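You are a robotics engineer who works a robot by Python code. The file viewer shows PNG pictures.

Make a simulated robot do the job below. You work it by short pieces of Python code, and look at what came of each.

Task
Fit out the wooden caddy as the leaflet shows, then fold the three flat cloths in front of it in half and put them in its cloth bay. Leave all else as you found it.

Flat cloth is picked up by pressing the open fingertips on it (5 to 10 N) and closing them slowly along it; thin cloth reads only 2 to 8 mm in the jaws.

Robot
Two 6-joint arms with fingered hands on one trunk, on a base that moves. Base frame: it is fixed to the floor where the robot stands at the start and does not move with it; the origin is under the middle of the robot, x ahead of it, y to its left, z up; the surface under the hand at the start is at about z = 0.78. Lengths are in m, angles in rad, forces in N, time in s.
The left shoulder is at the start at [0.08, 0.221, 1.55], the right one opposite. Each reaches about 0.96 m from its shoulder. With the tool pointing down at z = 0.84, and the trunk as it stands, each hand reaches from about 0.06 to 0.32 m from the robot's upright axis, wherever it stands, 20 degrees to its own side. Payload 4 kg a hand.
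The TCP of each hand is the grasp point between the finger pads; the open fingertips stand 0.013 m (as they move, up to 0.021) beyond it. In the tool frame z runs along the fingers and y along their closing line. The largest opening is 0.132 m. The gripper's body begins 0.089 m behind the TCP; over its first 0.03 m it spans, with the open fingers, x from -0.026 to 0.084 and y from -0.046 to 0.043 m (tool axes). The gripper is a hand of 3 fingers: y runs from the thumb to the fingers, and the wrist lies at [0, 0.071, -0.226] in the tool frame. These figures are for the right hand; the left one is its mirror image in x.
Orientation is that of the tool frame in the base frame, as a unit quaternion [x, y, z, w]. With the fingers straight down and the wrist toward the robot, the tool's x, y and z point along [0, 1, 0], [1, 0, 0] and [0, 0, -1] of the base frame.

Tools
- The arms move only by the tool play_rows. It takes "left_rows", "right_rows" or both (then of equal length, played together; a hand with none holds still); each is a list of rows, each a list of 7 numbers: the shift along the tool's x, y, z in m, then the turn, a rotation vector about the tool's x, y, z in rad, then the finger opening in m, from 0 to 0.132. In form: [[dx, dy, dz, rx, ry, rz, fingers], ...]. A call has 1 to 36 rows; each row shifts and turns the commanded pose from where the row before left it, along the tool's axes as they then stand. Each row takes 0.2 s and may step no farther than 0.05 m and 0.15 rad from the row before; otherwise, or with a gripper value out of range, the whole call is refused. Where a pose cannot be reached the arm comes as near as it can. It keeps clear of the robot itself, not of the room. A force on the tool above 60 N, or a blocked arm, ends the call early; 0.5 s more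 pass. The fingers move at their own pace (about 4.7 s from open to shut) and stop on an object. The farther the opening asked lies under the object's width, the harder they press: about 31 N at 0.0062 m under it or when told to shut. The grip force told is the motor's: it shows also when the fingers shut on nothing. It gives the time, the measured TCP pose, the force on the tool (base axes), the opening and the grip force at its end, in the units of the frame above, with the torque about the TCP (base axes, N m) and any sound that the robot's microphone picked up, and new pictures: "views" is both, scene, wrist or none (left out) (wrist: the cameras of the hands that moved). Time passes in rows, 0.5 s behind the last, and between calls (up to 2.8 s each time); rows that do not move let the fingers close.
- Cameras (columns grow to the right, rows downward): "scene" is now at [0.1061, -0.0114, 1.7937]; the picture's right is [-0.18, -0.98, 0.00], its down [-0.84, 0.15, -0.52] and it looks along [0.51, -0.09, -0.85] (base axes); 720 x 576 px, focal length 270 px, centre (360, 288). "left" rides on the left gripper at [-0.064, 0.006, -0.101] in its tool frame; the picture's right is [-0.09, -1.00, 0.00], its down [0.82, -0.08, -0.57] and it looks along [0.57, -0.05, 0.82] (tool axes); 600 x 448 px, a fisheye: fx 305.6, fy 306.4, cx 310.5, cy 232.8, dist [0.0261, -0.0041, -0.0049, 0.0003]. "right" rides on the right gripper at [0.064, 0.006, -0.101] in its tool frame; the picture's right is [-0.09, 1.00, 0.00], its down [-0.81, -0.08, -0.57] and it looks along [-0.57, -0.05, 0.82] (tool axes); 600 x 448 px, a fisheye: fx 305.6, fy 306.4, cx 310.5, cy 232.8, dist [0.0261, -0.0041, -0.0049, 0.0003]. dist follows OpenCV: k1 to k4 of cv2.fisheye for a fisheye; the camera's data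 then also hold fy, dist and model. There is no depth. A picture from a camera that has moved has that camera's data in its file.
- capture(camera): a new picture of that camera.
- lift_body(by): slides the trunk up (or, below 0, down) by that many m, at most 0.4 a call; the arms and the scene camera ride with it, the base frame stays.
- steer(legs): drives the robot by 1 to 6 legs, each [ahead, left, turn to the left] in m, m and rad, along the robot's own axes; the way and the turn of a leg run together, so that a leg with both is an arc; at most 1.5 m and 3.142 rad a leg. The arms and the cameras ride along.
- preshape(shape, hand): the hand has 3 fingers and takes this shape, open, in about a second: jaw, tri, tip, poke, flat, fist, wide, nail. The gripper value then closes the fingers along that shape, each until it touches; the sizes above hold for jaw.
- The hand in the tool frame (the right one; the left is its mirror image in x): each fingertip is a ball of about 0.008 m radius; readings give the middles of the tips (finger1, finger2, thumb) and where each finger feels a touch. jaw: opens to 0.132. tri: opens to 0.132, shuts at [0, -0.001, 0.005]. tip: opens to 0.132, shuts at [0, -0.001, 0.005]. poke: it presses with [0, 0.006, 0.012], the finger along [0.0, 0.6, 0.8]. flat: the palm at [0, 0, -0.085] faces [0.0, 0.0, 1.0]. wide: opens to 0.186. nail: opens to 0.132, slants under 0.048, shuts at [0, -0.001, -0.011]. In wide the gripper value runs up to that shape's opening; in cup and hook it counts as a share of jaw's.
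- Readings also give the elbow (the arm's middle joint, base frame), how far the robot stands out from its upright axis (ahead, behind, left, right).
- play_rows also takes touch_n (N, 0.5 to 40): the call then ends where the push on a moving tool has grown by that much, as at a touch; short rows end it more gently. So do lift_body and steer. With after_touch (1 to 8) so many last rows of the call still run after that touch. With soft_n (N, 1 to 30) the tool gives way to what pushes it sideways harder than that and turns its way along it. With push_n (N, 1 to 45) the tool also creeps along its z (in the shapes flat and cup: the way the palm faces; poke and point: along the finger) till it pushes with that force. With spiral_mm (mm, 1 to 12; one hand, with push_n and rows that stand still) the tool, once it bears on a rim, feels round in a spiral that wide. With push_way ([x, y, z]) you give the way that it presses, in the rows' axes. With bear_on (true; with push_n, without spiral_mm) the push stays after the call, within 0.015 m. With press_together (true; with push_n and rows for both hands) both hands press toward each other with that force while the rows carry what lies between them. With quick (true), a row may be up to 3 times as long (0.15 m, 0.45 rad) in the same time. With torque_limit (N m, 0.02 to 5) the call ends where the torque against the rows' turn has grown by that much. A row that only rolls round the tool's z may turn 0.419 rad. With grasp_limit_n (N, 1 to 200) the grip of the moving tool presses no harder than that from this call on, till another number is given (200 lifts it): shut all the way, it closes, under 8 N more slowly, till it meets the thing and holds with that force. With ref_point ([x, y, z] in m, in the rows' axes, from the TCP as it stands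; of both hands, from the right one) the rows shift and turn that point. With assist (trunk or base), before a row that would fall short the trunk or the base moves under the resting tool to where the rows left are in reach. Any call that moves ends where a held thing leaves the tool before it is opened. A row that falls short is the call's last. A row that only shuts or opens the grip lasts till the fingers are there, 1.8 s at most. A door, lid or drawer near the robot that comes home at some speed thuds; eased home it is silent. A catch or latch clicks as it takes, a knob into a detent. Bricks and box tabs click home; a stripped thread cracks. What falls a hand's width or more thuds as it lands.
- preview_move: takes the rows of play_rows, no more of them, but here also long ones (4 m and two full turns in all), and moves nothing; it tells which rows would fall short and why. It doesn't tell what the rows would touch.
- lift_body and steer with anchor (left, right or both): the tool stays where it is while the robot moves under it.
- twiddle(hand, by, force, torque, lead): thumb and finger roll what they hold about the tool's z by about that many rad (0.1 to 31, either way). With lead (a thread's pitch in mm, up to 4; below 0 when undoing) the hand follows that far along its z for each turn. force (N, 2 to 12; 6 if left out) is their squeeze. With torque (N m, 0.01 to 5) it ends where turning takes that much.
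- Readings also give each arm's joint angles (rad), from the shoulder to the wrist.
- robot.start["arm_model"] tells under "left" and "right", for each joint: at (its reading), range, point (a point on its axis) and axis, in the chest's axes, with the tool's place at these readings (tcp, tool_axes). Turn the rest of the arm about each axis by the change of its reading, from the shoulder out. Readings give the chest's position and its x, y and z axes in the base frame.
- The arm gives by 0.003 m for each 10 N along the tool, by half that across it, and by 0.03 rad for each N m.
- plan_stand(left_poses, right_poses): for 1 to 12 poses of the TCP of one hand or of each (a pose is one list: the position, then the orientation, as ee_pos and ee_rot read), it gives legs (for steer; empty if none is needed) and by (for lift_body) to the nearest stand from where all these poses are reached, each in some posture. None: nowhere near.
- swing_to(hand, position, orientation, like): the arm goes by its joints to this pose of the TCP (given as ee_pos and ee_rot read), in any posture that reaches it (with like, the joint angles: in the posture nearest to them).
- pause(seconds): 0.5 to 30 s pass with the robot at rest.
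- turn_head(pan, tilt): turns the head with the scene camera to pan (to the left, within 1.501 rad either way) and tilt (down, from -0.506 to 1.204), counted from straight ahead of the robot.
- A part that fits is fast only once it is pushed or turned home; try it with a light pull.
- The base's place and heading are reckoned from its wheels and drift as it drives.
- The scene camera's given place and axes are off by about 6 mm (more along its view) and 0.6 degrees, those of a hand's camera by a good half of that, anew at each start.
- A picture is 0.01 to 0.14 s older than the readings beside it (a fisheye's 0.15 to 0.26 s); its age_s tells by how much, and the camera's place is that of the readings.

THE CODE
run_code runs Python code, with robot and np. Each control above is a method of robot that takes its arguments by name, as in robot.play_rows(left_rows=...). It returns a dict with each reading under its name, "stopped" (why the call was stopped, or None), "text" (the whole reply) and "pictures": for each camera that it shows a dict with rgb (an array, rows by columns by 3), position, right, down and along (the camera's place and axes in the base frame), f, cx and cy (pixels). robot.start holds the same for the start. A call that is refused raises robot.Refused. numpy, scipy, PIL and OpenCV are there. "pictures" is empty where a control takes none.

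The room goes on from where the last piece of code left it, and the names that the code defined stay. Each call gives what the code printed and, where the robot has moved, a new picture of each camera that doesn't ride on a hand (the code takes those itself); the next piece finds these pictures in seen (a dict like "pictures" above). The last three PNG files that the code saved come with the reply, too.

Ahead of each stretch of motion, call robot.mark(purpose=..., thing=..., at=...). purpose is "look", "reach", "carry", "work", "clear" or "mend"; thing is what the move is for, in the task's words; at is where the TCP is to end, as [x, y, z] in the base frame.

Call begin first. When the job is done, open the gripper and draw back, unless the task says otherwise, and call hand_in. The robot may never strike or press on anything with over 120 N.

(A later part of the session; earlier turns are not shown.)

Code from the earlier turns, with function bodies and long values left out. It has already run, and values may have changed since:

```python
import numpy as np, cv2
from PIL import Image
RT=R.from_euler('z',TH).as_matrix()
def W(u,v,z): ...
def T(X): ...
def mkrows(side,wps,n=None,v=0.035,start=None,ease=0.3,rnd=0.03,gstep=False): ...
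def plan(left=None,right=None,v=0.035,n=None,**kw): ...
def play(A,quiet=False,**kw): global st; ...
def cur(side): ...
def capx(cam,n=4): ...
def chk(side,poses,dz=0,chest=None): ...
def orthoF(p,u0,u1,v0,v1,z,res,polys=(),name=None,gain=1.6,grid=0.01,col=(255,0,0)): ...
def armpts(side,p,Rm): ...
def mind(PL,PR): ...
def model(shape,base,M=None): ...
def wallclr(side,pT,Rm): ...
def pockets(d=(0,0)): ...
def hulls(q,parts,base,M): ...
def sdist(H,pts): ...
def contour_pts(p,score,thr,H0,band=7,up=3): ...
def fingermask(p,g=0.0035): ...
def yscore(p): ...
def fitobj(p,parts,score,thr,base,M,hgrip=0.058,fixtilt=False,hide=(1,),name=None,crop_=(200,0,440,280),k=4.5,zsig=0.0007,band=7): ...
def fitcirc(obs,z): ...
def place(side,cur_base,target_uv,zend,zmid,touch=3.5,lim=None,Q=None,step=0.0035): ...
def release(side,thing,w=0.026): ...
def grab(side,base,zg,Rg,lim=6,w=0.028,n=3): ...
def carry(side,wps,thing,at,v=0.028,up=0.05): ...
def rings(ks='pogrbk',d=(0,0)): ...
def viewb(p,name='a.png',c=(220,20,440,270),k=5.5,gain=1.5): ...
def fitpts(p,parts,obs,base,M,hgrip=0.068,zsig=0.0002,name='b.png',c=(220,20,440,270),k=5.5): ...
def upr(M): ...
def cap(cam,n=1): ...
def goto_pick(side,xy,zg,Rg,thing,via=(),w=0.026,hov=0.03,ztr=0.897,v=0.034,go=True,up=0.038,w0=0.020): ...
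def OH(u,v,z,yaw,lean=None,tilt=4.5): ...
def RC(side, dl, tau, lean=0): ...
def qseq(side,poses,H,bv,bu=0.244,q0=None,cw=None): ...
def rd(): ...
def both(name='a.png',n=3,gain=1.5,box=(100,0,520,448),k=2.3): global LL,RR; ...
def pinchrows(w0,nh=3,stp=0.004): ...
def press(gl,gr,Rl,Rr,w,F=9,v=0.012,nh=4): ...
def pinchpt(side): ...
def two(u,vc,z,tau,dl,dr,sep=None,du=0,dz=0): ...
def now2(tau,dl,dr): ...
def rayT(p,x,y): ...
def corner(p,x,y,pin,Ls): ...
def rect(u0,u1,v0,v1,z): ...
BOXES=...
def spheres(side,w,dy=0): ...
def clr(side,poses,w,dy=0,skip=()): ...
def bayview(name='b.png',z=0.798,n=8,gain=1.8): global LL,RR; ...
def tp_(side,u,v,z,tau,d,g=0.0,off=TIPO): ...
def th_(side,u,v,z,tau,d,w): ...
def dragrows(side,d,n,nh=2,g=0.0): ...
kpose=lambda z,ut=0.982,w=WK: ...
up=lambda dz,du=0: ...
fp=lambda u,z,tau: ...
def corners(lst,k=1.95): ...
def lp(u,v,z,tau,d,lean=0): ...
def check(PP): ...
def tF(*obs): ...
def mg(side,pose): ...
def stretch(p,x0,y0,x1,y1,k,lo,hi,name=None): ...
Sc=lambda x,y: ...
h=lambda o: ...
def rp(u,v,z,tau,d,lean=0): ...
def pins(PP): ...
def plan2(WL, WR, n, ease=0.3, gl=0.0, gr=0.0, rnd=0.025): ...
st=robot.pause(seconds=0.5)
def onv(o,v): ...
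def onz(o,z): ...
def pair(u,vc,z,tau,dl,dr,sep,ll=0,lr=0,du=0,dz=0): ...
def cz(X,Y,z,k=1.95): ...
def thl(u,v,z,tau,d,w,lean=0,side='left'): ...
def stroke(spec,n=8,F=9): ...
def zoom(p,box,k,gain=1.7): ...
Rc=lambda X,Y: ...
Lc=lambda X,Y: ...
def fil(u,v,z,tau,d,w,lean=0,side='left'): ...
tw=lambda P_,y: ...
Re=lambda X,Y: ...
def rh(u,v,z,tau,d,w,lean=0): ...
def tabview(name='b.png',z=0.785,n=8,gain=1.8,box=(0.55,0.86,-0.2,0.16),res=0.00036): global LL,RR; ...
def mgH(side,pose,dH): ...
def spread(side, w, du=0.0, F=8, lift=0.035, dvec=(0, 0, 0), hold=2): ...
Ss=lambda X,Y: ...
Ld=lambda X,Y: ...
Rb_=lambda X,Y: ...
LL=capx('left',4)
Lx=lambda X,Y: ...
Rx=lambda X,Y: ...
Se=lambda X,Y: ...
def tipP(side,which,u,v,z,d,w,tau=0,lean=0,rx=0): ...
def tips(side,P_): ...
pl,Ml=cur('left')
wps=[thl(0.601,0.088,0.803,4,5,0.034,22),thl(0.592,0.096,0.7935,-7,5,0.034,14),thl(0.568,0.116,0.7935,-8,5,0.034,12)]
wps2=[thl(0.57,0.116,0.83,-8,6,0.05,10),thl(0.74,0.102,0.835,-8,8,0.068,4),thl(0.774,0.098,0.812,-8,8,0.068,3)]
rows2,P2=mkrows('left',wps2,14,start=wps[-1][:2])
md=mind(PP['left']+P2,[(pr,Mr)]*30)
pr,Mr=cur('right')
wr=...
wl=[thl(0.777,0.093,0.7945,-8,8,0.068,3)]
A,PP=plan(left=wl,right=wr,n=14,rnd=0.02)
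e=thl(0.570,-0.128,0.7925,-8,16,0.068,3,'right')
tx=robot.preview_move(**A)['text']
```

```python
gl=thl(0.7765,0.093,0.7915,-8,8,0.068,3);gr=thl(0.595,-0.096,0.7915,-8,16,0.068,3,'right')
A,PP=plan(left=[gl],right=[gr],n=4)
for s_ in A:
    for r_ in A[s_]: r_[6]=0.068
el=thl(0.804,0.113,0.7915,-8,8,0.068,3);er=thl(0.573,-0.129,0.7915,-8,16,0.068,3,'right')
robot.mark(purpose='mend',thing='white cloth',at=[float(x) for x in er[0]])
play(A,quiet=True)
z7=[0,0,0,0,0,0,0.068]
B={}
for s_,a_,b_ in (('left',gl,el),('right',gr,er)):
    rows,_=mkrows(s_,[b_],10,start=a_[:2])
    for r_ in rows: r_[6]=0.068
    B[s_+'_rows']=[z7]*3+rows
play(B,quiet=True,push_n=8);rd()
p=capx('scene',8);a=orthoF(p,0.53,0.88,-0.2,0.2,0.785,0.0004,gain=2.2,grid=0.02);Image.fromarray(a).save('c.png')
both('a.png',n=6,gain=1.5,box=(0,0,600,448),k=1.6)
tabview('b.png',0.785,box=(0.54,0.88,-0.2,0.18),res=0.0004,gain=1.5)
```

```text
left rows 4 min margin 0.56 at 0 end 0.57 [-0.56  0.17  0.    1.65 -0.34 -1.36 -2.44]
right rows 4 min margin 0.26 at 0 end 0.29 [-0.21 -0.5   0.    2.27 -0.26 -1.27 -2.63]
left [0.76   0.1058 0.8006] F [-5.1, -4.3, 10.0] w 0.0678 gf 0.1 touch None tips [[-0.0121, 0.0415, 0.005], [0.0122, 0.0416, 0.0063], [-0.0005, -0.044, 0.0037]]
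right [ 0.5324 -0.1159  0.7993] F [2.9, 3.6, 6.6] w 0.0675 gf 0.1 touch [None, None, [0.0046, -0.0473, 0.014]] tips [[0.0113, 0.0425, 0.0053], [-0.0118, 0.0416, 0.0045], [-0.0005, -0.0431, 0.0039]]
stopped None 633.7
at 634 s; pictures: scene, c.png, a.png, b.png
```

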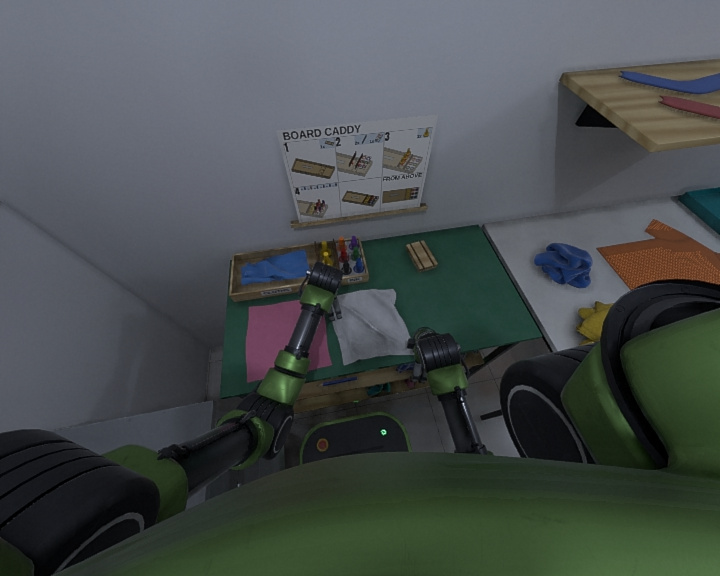

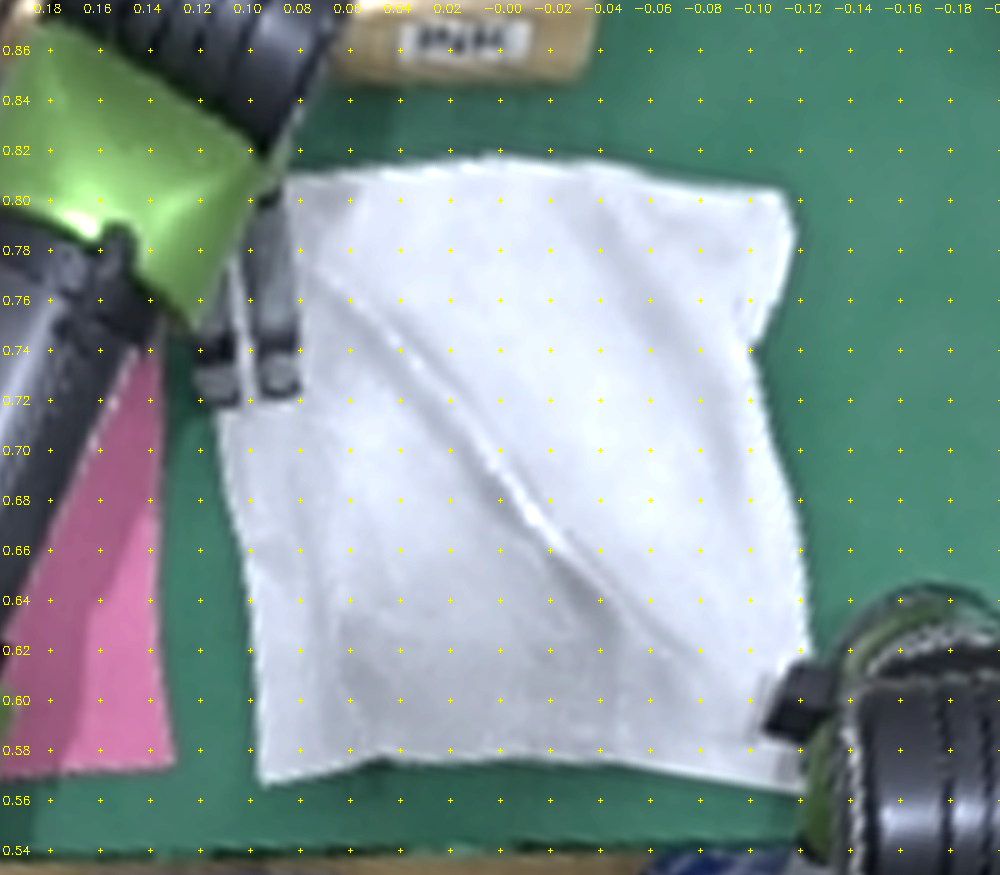

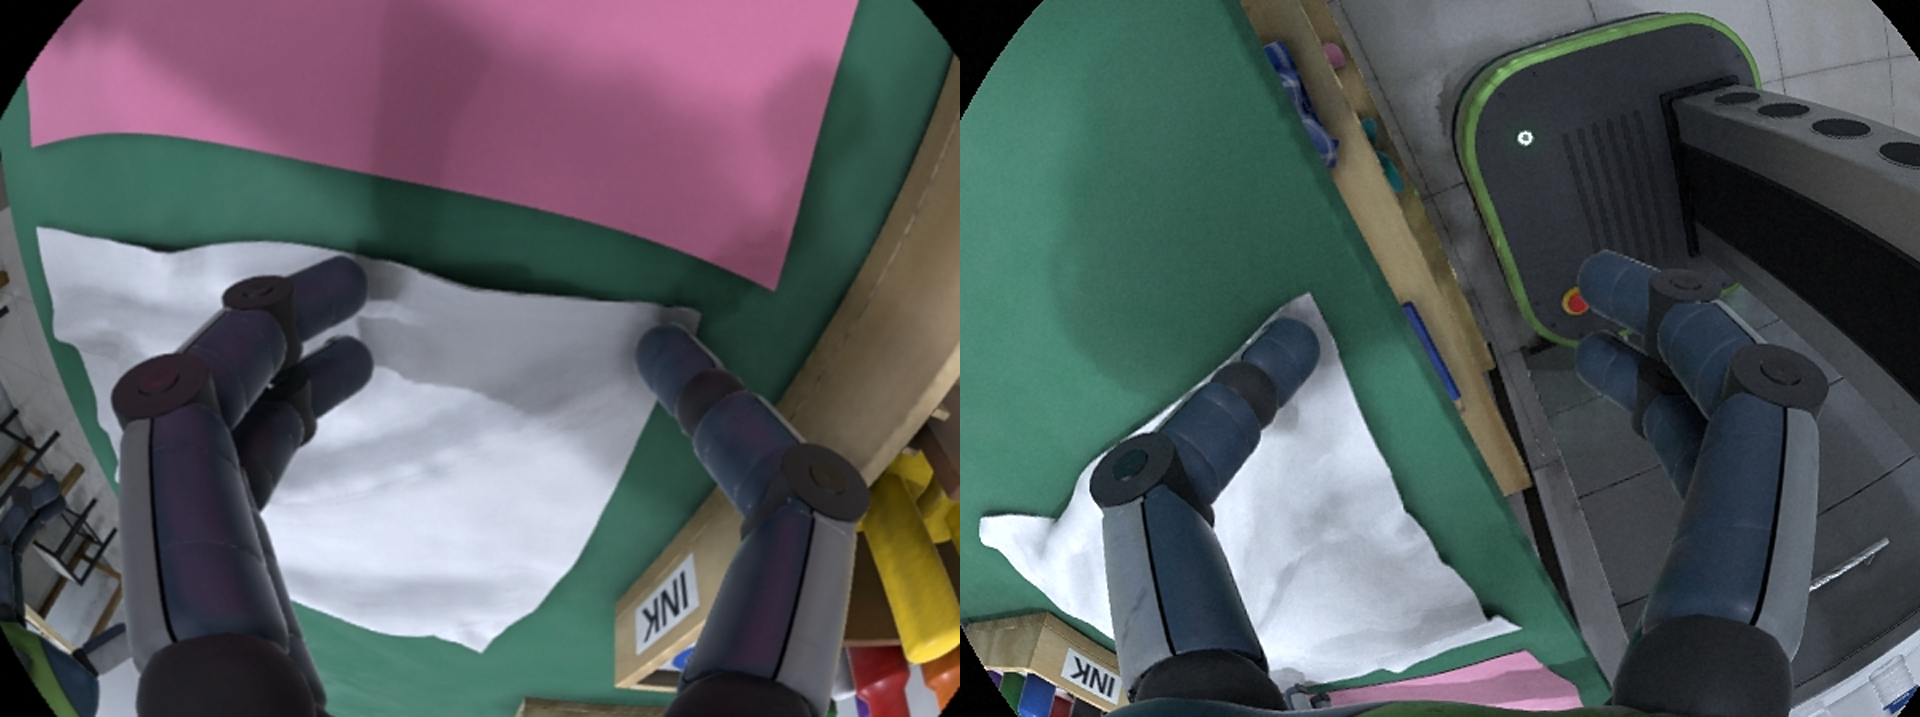

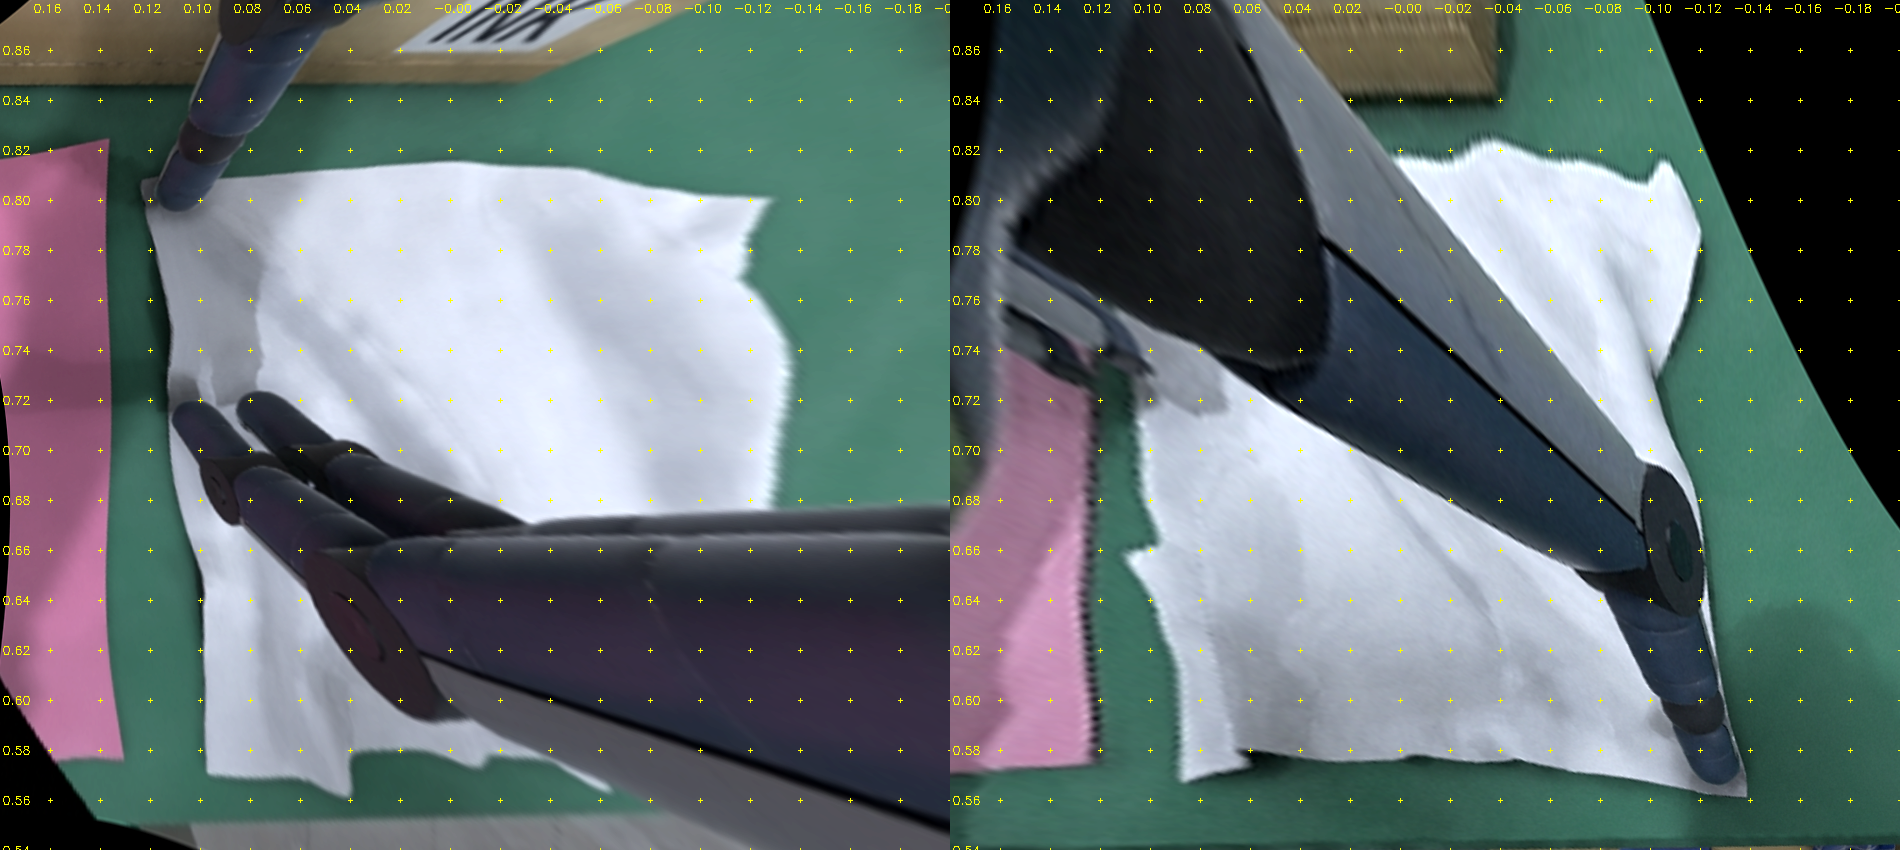

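```python
pl,Ml=cur('left');pr,Mr=cur('right')
wl=[(pl+[0,0,0.04],Ml,0.068),thl(0.85,0.22,0.89,-2,14,0.05,2),thl(0.96,0.375,0.885,4,20,0.035,0),thl(0.968,0.384,0.86,4,20,0.035,0)]
wr=[(pr+[0,0,0.025],Mr,0.068),rh(0.66,-0.10,0.855,-2,14,0.068,3),rh(0.686,-0.094,0.85,-1,13,0.068,3)]
A,PP=plan(left=wl,right=wr,n=16,rnd=0.03)
for i,r_ in enumerate(A['left_rows']): r_[6]=0.068 if i<3 else 0.035
for r_ in A['right_rows']: r_[6]=0.068
check(PP);print(clr('left',PP['left'],0.05))
tx=robot.preview_move(**A)['text'];print(tx[:100])
if tx.startswith('every'):
    robot.mark(purpose='mend',thing='blue cloth',at=[float(x) for x in wl[-1][0]])
    play(A,quiet=True);rd()
    both('a.png',n=6,gain=1.6,box=(0,0,600,448),k=1.6)
    Image.fromarray(orthoF(LL,0.84,1.03,0.12,0.45,0.798,0.0002,gain=1.9,grid=0.02)).save('b.png')
    p=capx('scene',8);a=orthoF(p,0.53,1.05,-0.2,0.46,0.785,0.0005,gain=2.2,grid=0.02);Image.fromarray(a).save('c.png')
```

```text
left rows 16 min margin 0.19 at 14 end 0.2 [ 0.04  0.47  0.    1.36 -0.21 -1.08 -2.81]
right rows 16 min margin 0.19 at 3 end 0.19 [-0.09 -0.18  0.    2.16 -0.17 -1.32 -2.82]
left [0.51 0.5  0.47 0.44 0.41 0.37 0.34 0.31 0.28 0.26 0.23 0.21 0.2  0.2  0.19 0.2 ] dq 0.06 [ 0.04  0.47  0.    1.36 -0.21 -1.08 -2.81]
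right [0.23 0.22 0.2  0.19 0.2  0.21 0.2  0.2  0.2  0.2  0.19 0.19 0.19 0.19 0.19 0.19] dq 0.04 [-0.09 -0.18  0.    2.16 -0.17 -1.32 -2.82]
arms [0.3  0.3  0.3  0.31 0.33 0.34 0.35 0.36 0.38 0.39 0.4  0.41 0.42 0.43 0.43 0.43]
[('table', (0.01, 0)), ('front', (0.0175, 0)), ('div', (0.023, 0))]
every row is in reach
left fingertips at the last pose, as now bent (base frame): [[0.866, 0.456, 0.
left [0.9451 0.3768 0.856 ] F [0.5, -1.8, -0.1] w 0.0348 gf 0.1 touch None tips [[-0.0118, 0.0255, 0.0053], [0.0121, 0.0252, 0.0041], [0.0, -0.0261, 0.0039]]
right [ 0.6861 -0.0951  0.8443] F [-0.2, -0.1, 0.9] w 0.0671 gf 0.1 touch None tips [[0.0113, 0.0425, 0.0053], [-0.0118, 0.0416, 0.0045], [-0.0005, -0.0431, 0.0039]]
stopped None 637.9
at 638 s; pictures: scene, a.png, b.png, c.png
```

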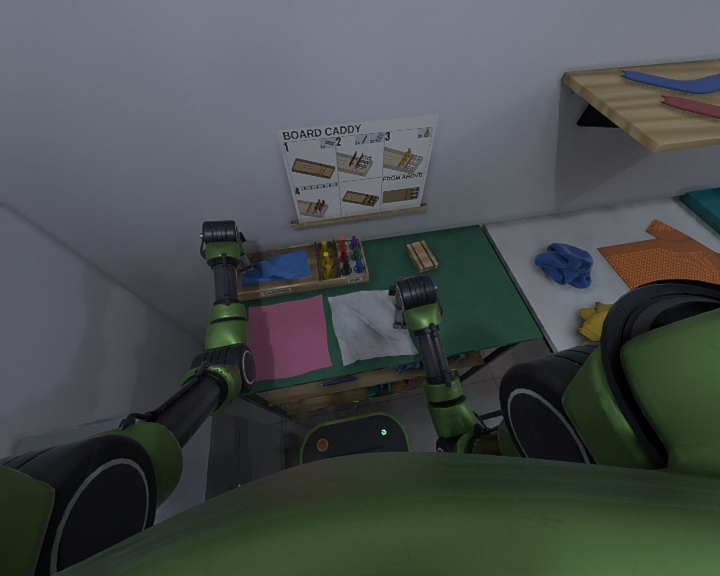

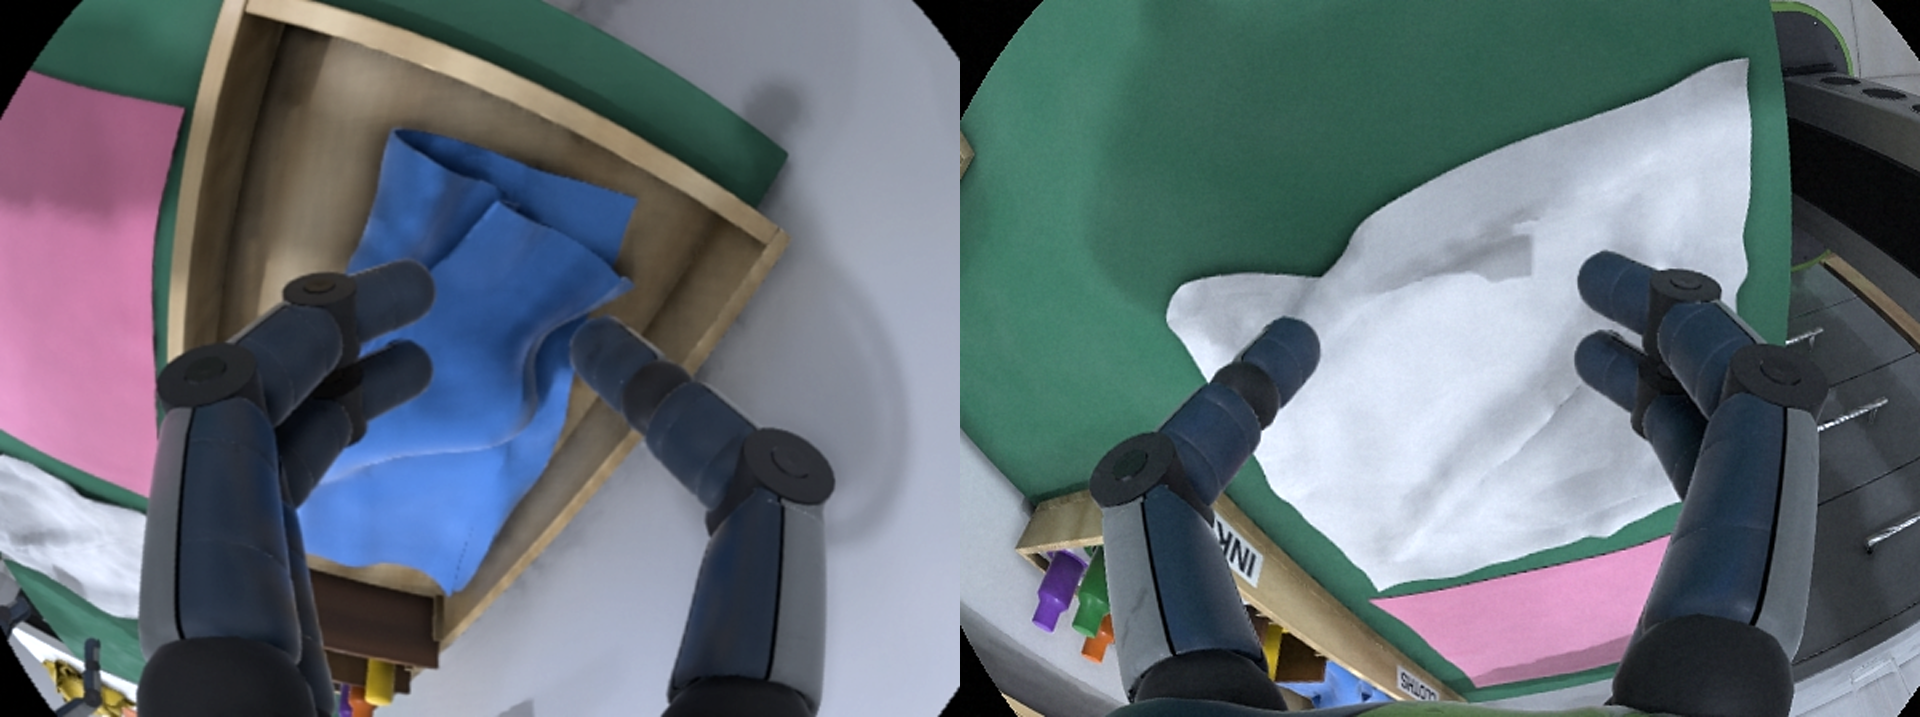

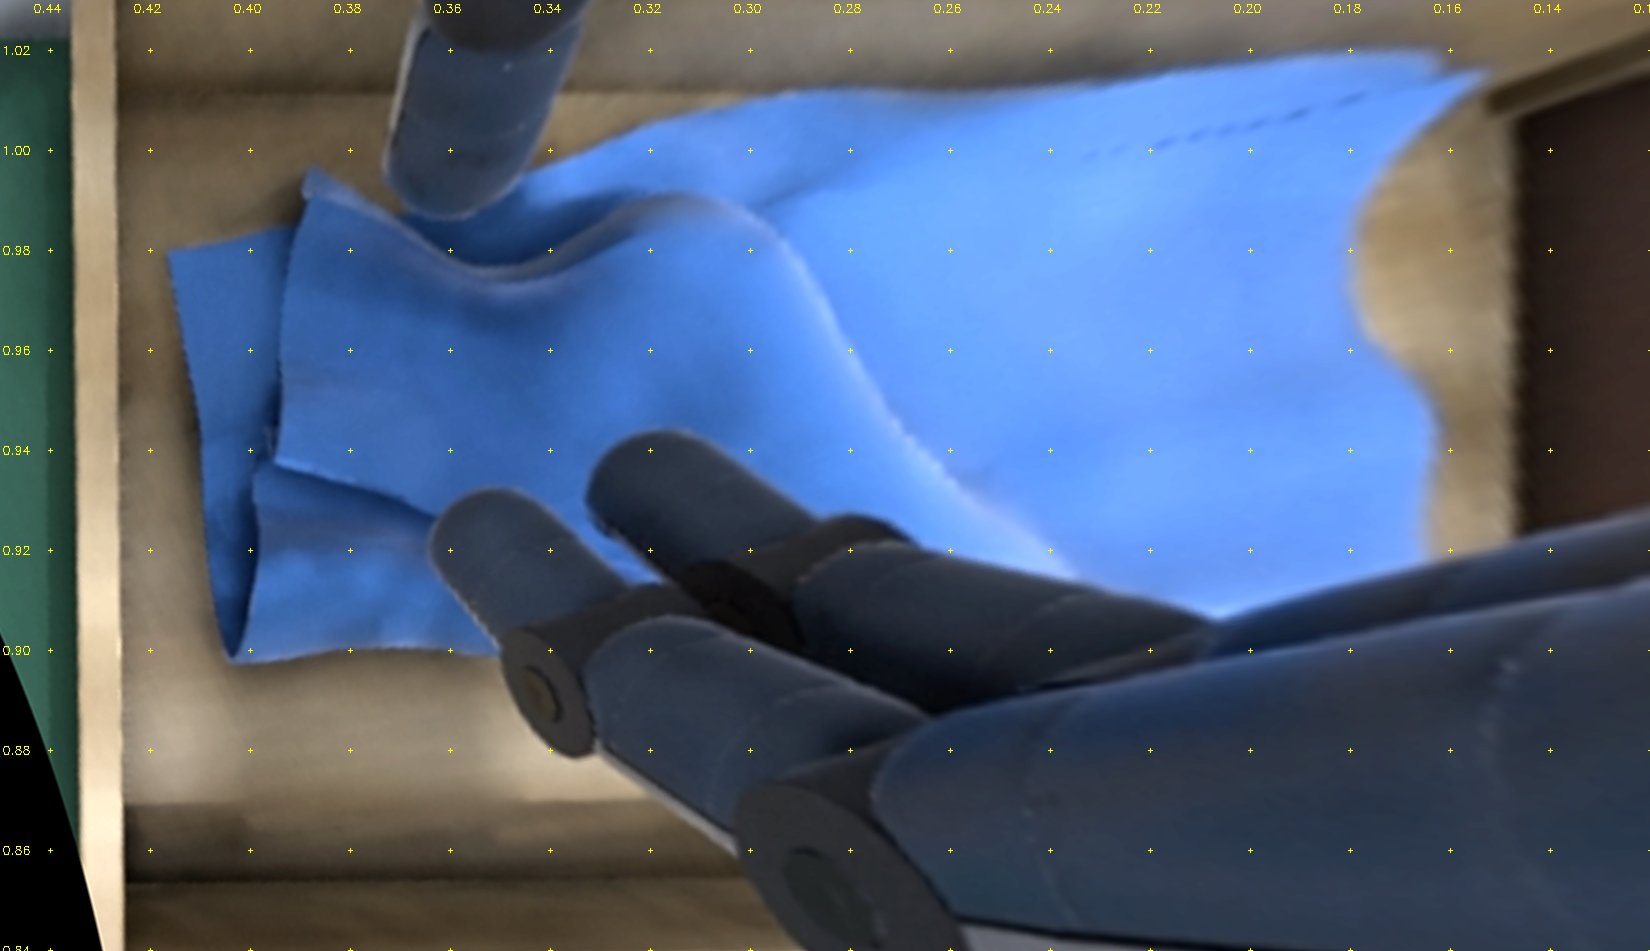

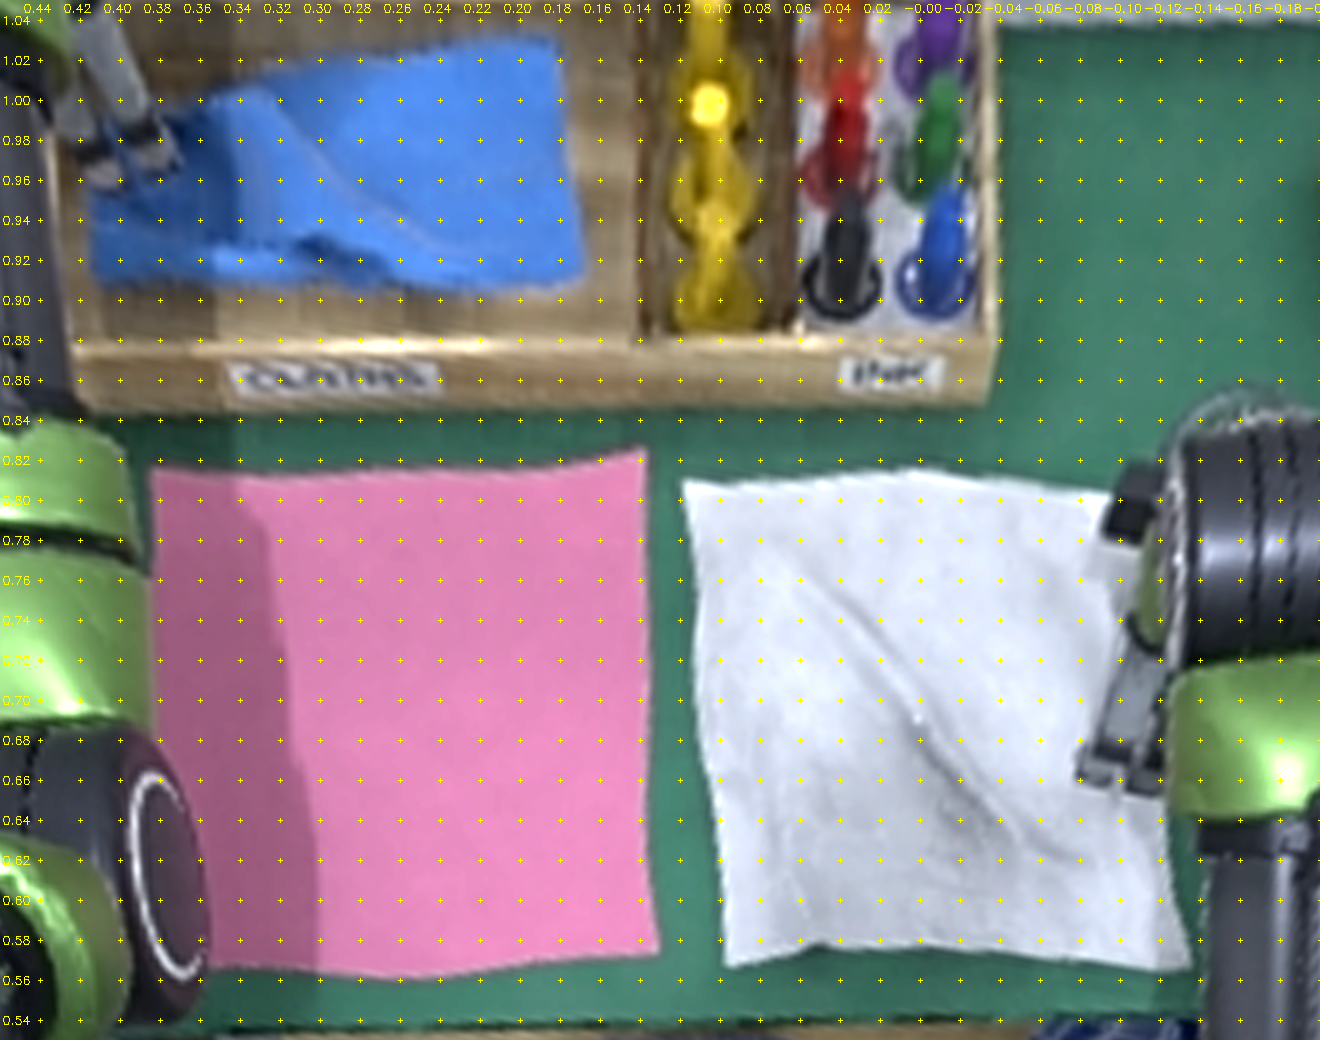

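```python
print(BOXES)
for d in (16,20):
  for lean in (8,12):
    best=min(np.arange(-8,4,0.5),key=lambda t:abs(tips('left',tipP('left','f1',0.921,0.377,0.808,d,0.035,t,lean))[2][2]-0.808))
    P0=tipP('left','f1',0.921,0.377,0.8065,d,0.035,best,lean)
    P1=(P0[0]+RT@np.array([-0.009,0.002,0]),P0[1],0.08)
    print(d,lean,best,tips('left',P0),tips('left',P1),chk('left',[P0[:2]])[0],clr('left',[P1[:2]],0.08,skip=('floor','table')),clr('left',[P1[:2]],0.1,skip=('floor','table')))
Image.fromarray(zoom(LL,(200,60,440,320),5,1.9)).save('a.png')
```

```text
{'front': (0.846, 0.857, -0.034, 0.434, 0.78, 0.827), 'back': (1.012, 1.022, -0.034, 0.434, 0.78, 0.827), 'left': (0.846, 1.022, 0.425, 0.434, 0.78, 0.827), 'div': (0.855, 1.014, 0.135, 0.141, 0.78, 0.846), 'pegs': (0.87, 1.0, 0.094, 0.112, 0.78, 0.863), 'bott': (0.87, 1.002, -0.017, 0.053, 0.78, 0.87), 'floor': (0.846, 1.022, -0.034, 0.434, 0.78, 0.794), 'table': (0.548, 1.05, -0.54, 0.46, 0.7, 0.7815), 'wall': (1.04, 1.2, -1, 1, 0.7, 2), 'ledge': (1.012, 1.05, -0.29, 0.205, 0.924, 0.942), 'leaf': (1.02, 1.05, -0.27, 0.19, 0.94, 1.25), 'stand': (0.856, 0.98, -0.3, -0.206, 0.78, 0.81)}
16 8 -3.0 [[0.921, 0.377, 0.8065], [0.9277, 0.3542, 0.8095], [0.9748, 0.3802, 0.8063]] [[0.8904, 0.3728, 0.8076], [0.8971, 0.35, 0.8106], [0.9874, 0.3884, 0.8052]] [0.09] [('back', (0.0014, 0)), ('front', (0.0084, 0)), ('left', (0.0191, 0))] [('back', (-0.0082, 0)), ('front', (-0.0009, 0)), ('wall', (0.0144, 0))]
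16 12 -3.5 [[0.921, 0.377, 0.8065], [0.9278, 0.3544, 0.8111], [0.9748, 0.3804, 0.8067]] [[0.8904, 0.3728, 0.8078], [0.8972, 0.3502, 0.8124], [0.9873, 0.3886, 0.8054]] [0.06] [('back', (0.0016, 0)), ('front', (0.0082, 0)), ('left', (0.0167, 0))] [('back', (-0.008, 0)), ('front', (-0.001, 0)), ('left', (0.0145, 0))]
20 8 -3.0 [[0.921, 0.377, 0.8065], [0.9293, 0.3547, 0.8094], [0.9744, 0.3839, 0.8064]] [[0.8909, 0.3713, 0.8076], [0.8992, 0.349, 0.8105], [0.9865, 0.3936, 0.8053]] [0.18] [('back', (0.0027, 0)), ('front', (0.0091, 0)), ('left', (0.0136, 0))] [('back', (-0.0067, 0)), ('front', (-0.0001, 0)), ('left', (0.0101, 0))]
20 12 -3.5 [[0.921, 0.377, 0.8065], [0.9293, 0.3549, 0.811], [0.9744, 0.3841, 0.8067]] [[0.8909, 0.3713, 0.8078], [0.8992, 0.3492, 0.8123], [0.9865, 0.3938, 0.8054]] [0.15] [('back', (0.0031, 0)), ('front', (0.0088, 0)), ('left', (0.0114, 0))] [('back', (-0.0063, 0)), ('front', (-0.0004, 0)), ('left', (0.0085, 0))]
at 638 s; pictures: a.png
```

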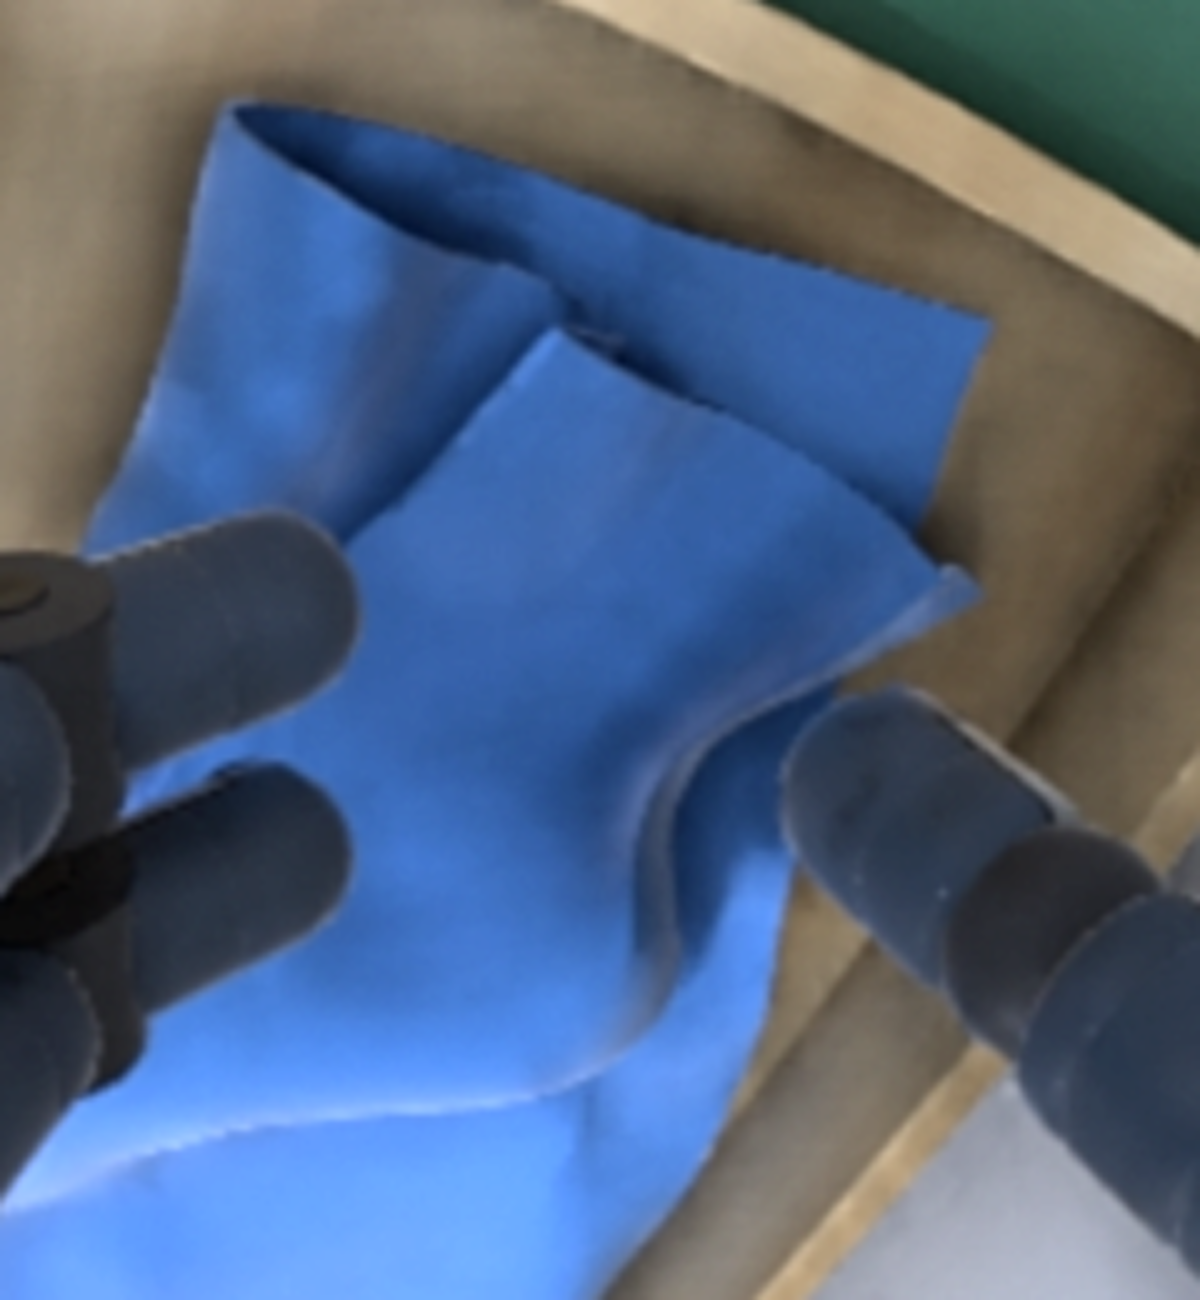

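```python
Pa=tipP('left','f1',0.918,0.377,0.828,20,0.035,-3,9);Pb=tipP('left','f1',0.9205,0.377,0.8075,20,0.035,-3,9)
A,PP=plan(left=[Pa,Pb],n=9,rnd=0.01)
for r_ in A['left_rows']: r_[6]=0.035
print(clr('left',PP['left'],0.035))
robot.mark(purpose='mend',thing='blue cloth',at=[float(x) for x in Pb[0]])
play(A,quiet=True);rd()
LL=capx('left',6);Image.fromarray(zoom(LL,(150,60,490,380),4,1.9)).save('a.png')
pl,Ml=cur('left');print(tips('left',(pl,Ml,0.035)))
```

```text
left rows 9 min margin 0.17 at 4 end 0.17 [ 0.1   0.52  0.    1.14 -0.05 -1.   -2.83]
[('floor', (0.0046, 8)), ('back', (0.0126, 8)), ('table', (0.0171, 8))]
left [0.949  0.3761 0.8128] F [0.4, -0.9, 1.6] w 0.0348 gf 0.0 touch None tips [[-0.0118, 0.0255, 0.0053], [0.0121, 0.0252, 0.0041], [0.0, -0.0261, 0.0039]]
right [ 0.686  -0.0948  0.8446] F [-0.2, -0.1, 0.9] w 0.0671 gf 0.1 touch None tips [[0.0113, 0.0425, 0.0053], [-0.0118, 0.0416, 0.0045], [-0.0005, -0.0431, 0.0039]]
stopped None 640.2
[[0.9205, 0.3777, 0.8074], [0.9288, 0.3554, 0.8107], [0.9739, 0.3846, 0.8076]]
at 640 s; pictures: scene, a.png
```

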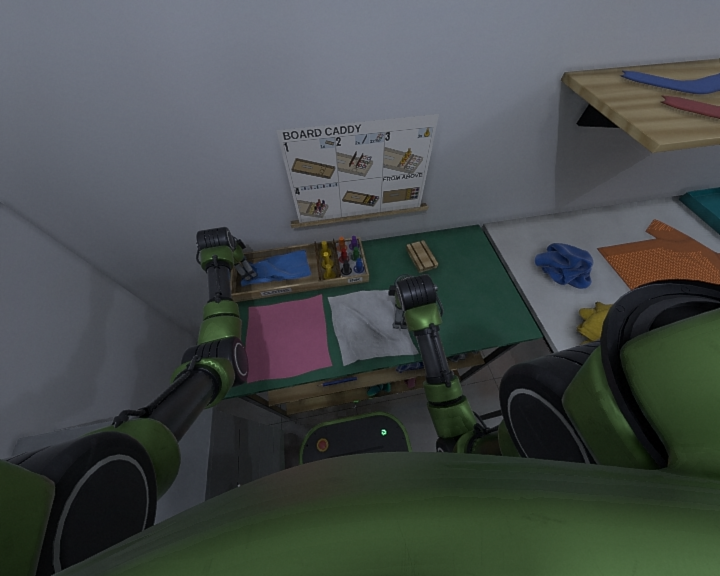

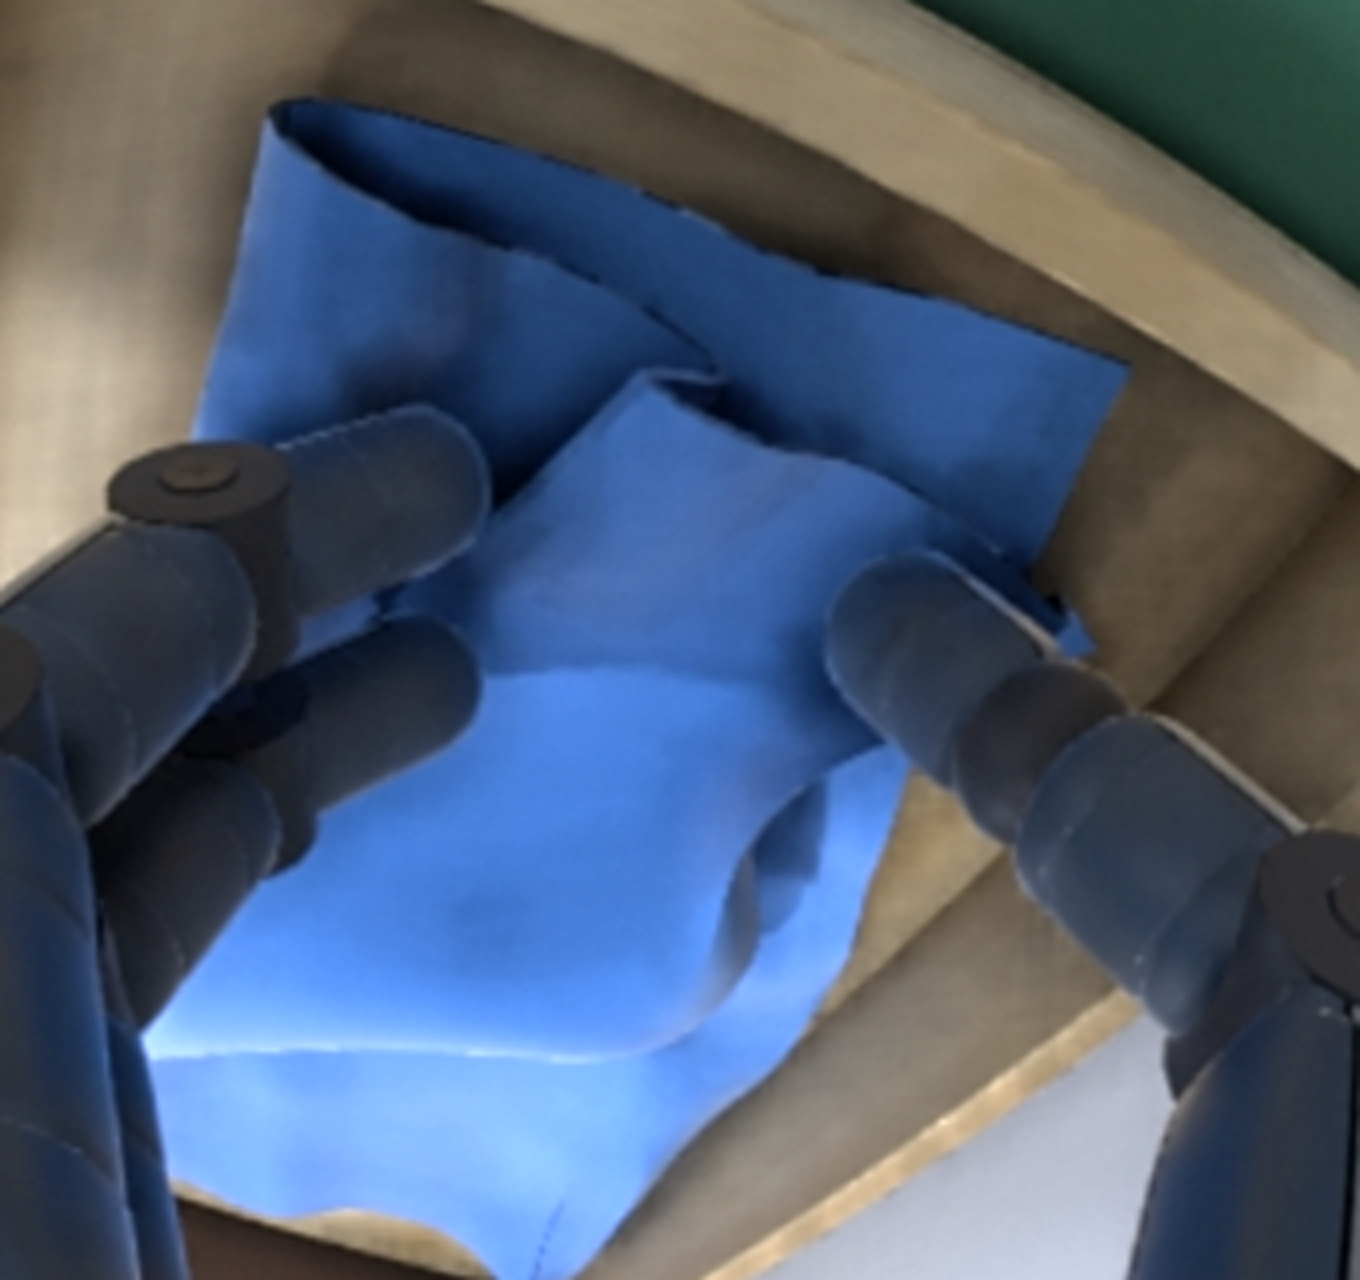

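```python
robot.mark(purpose='mend',thing='blue cloth',at=[float(x) for x in W(0.939,0.378,0.85)])
play({'left_rows':[[0,0,0,0,0,0,0.035]]*4},quiet=True,push_n=9);rd()
if st['left_force'][2]>7.5:
    spread('left',0.078,du=-0.010,F=0,lift=0.04,hold=2);rd()
LL=capx('left',6);Image.fromarray(zoom(LL,(120,30,490,400),3.4,1.9)).save('a.png')
Image.fromarray(orthoF(LL,0.84,1.03,0.12,0.45,0.798,0.0002,gain=1.9,grid=0.02)).save('b.png')
```

```text
left [0.95   0.3758 0.8099] F [-1.0, 0.3, 7.6] w 0.0339 gf 0.0 touch None tips [[-0.0118, 0.0255, 0.0053], [0.0121, 0.0252, 0.0041], [-0.0004, -0.0245, 0.0043]]
right [ 0.6855 -0.0947  0.8448] F [-0.1, 0.0, 0.9] w 0.0671 gf 0.0 touch None tips [[0.0113, 0.0425, 0.0053], [-0.0118, 0.0416, 0.0045], [-0.0005, -0.0431, 0.0039]]
stopped None 641.5
left [0.939  0.3756 0.8471] F [-0.4, -1.3, 0.0] w 0.077 gf 0.2 touch None tips [[-0.0118, 0.0467, 0.0057], [0.0116, 0.0467, 0.0061], [-0.0003, -0.0483, 0.004]]
right [ 0.6859 -0.0946  0.8447] F [-0.2, -0.1, 0.8] w 0.0671 gf 0.1 touch None tips [[0.0113, 0.0425, 0.0053], [-0.0118, 0.0416, 0.0045], [-0.0005, -0.0431, 0.0039]]
stopped None 643.6
at 644 s; pictures: scene, a.png, b.png
```

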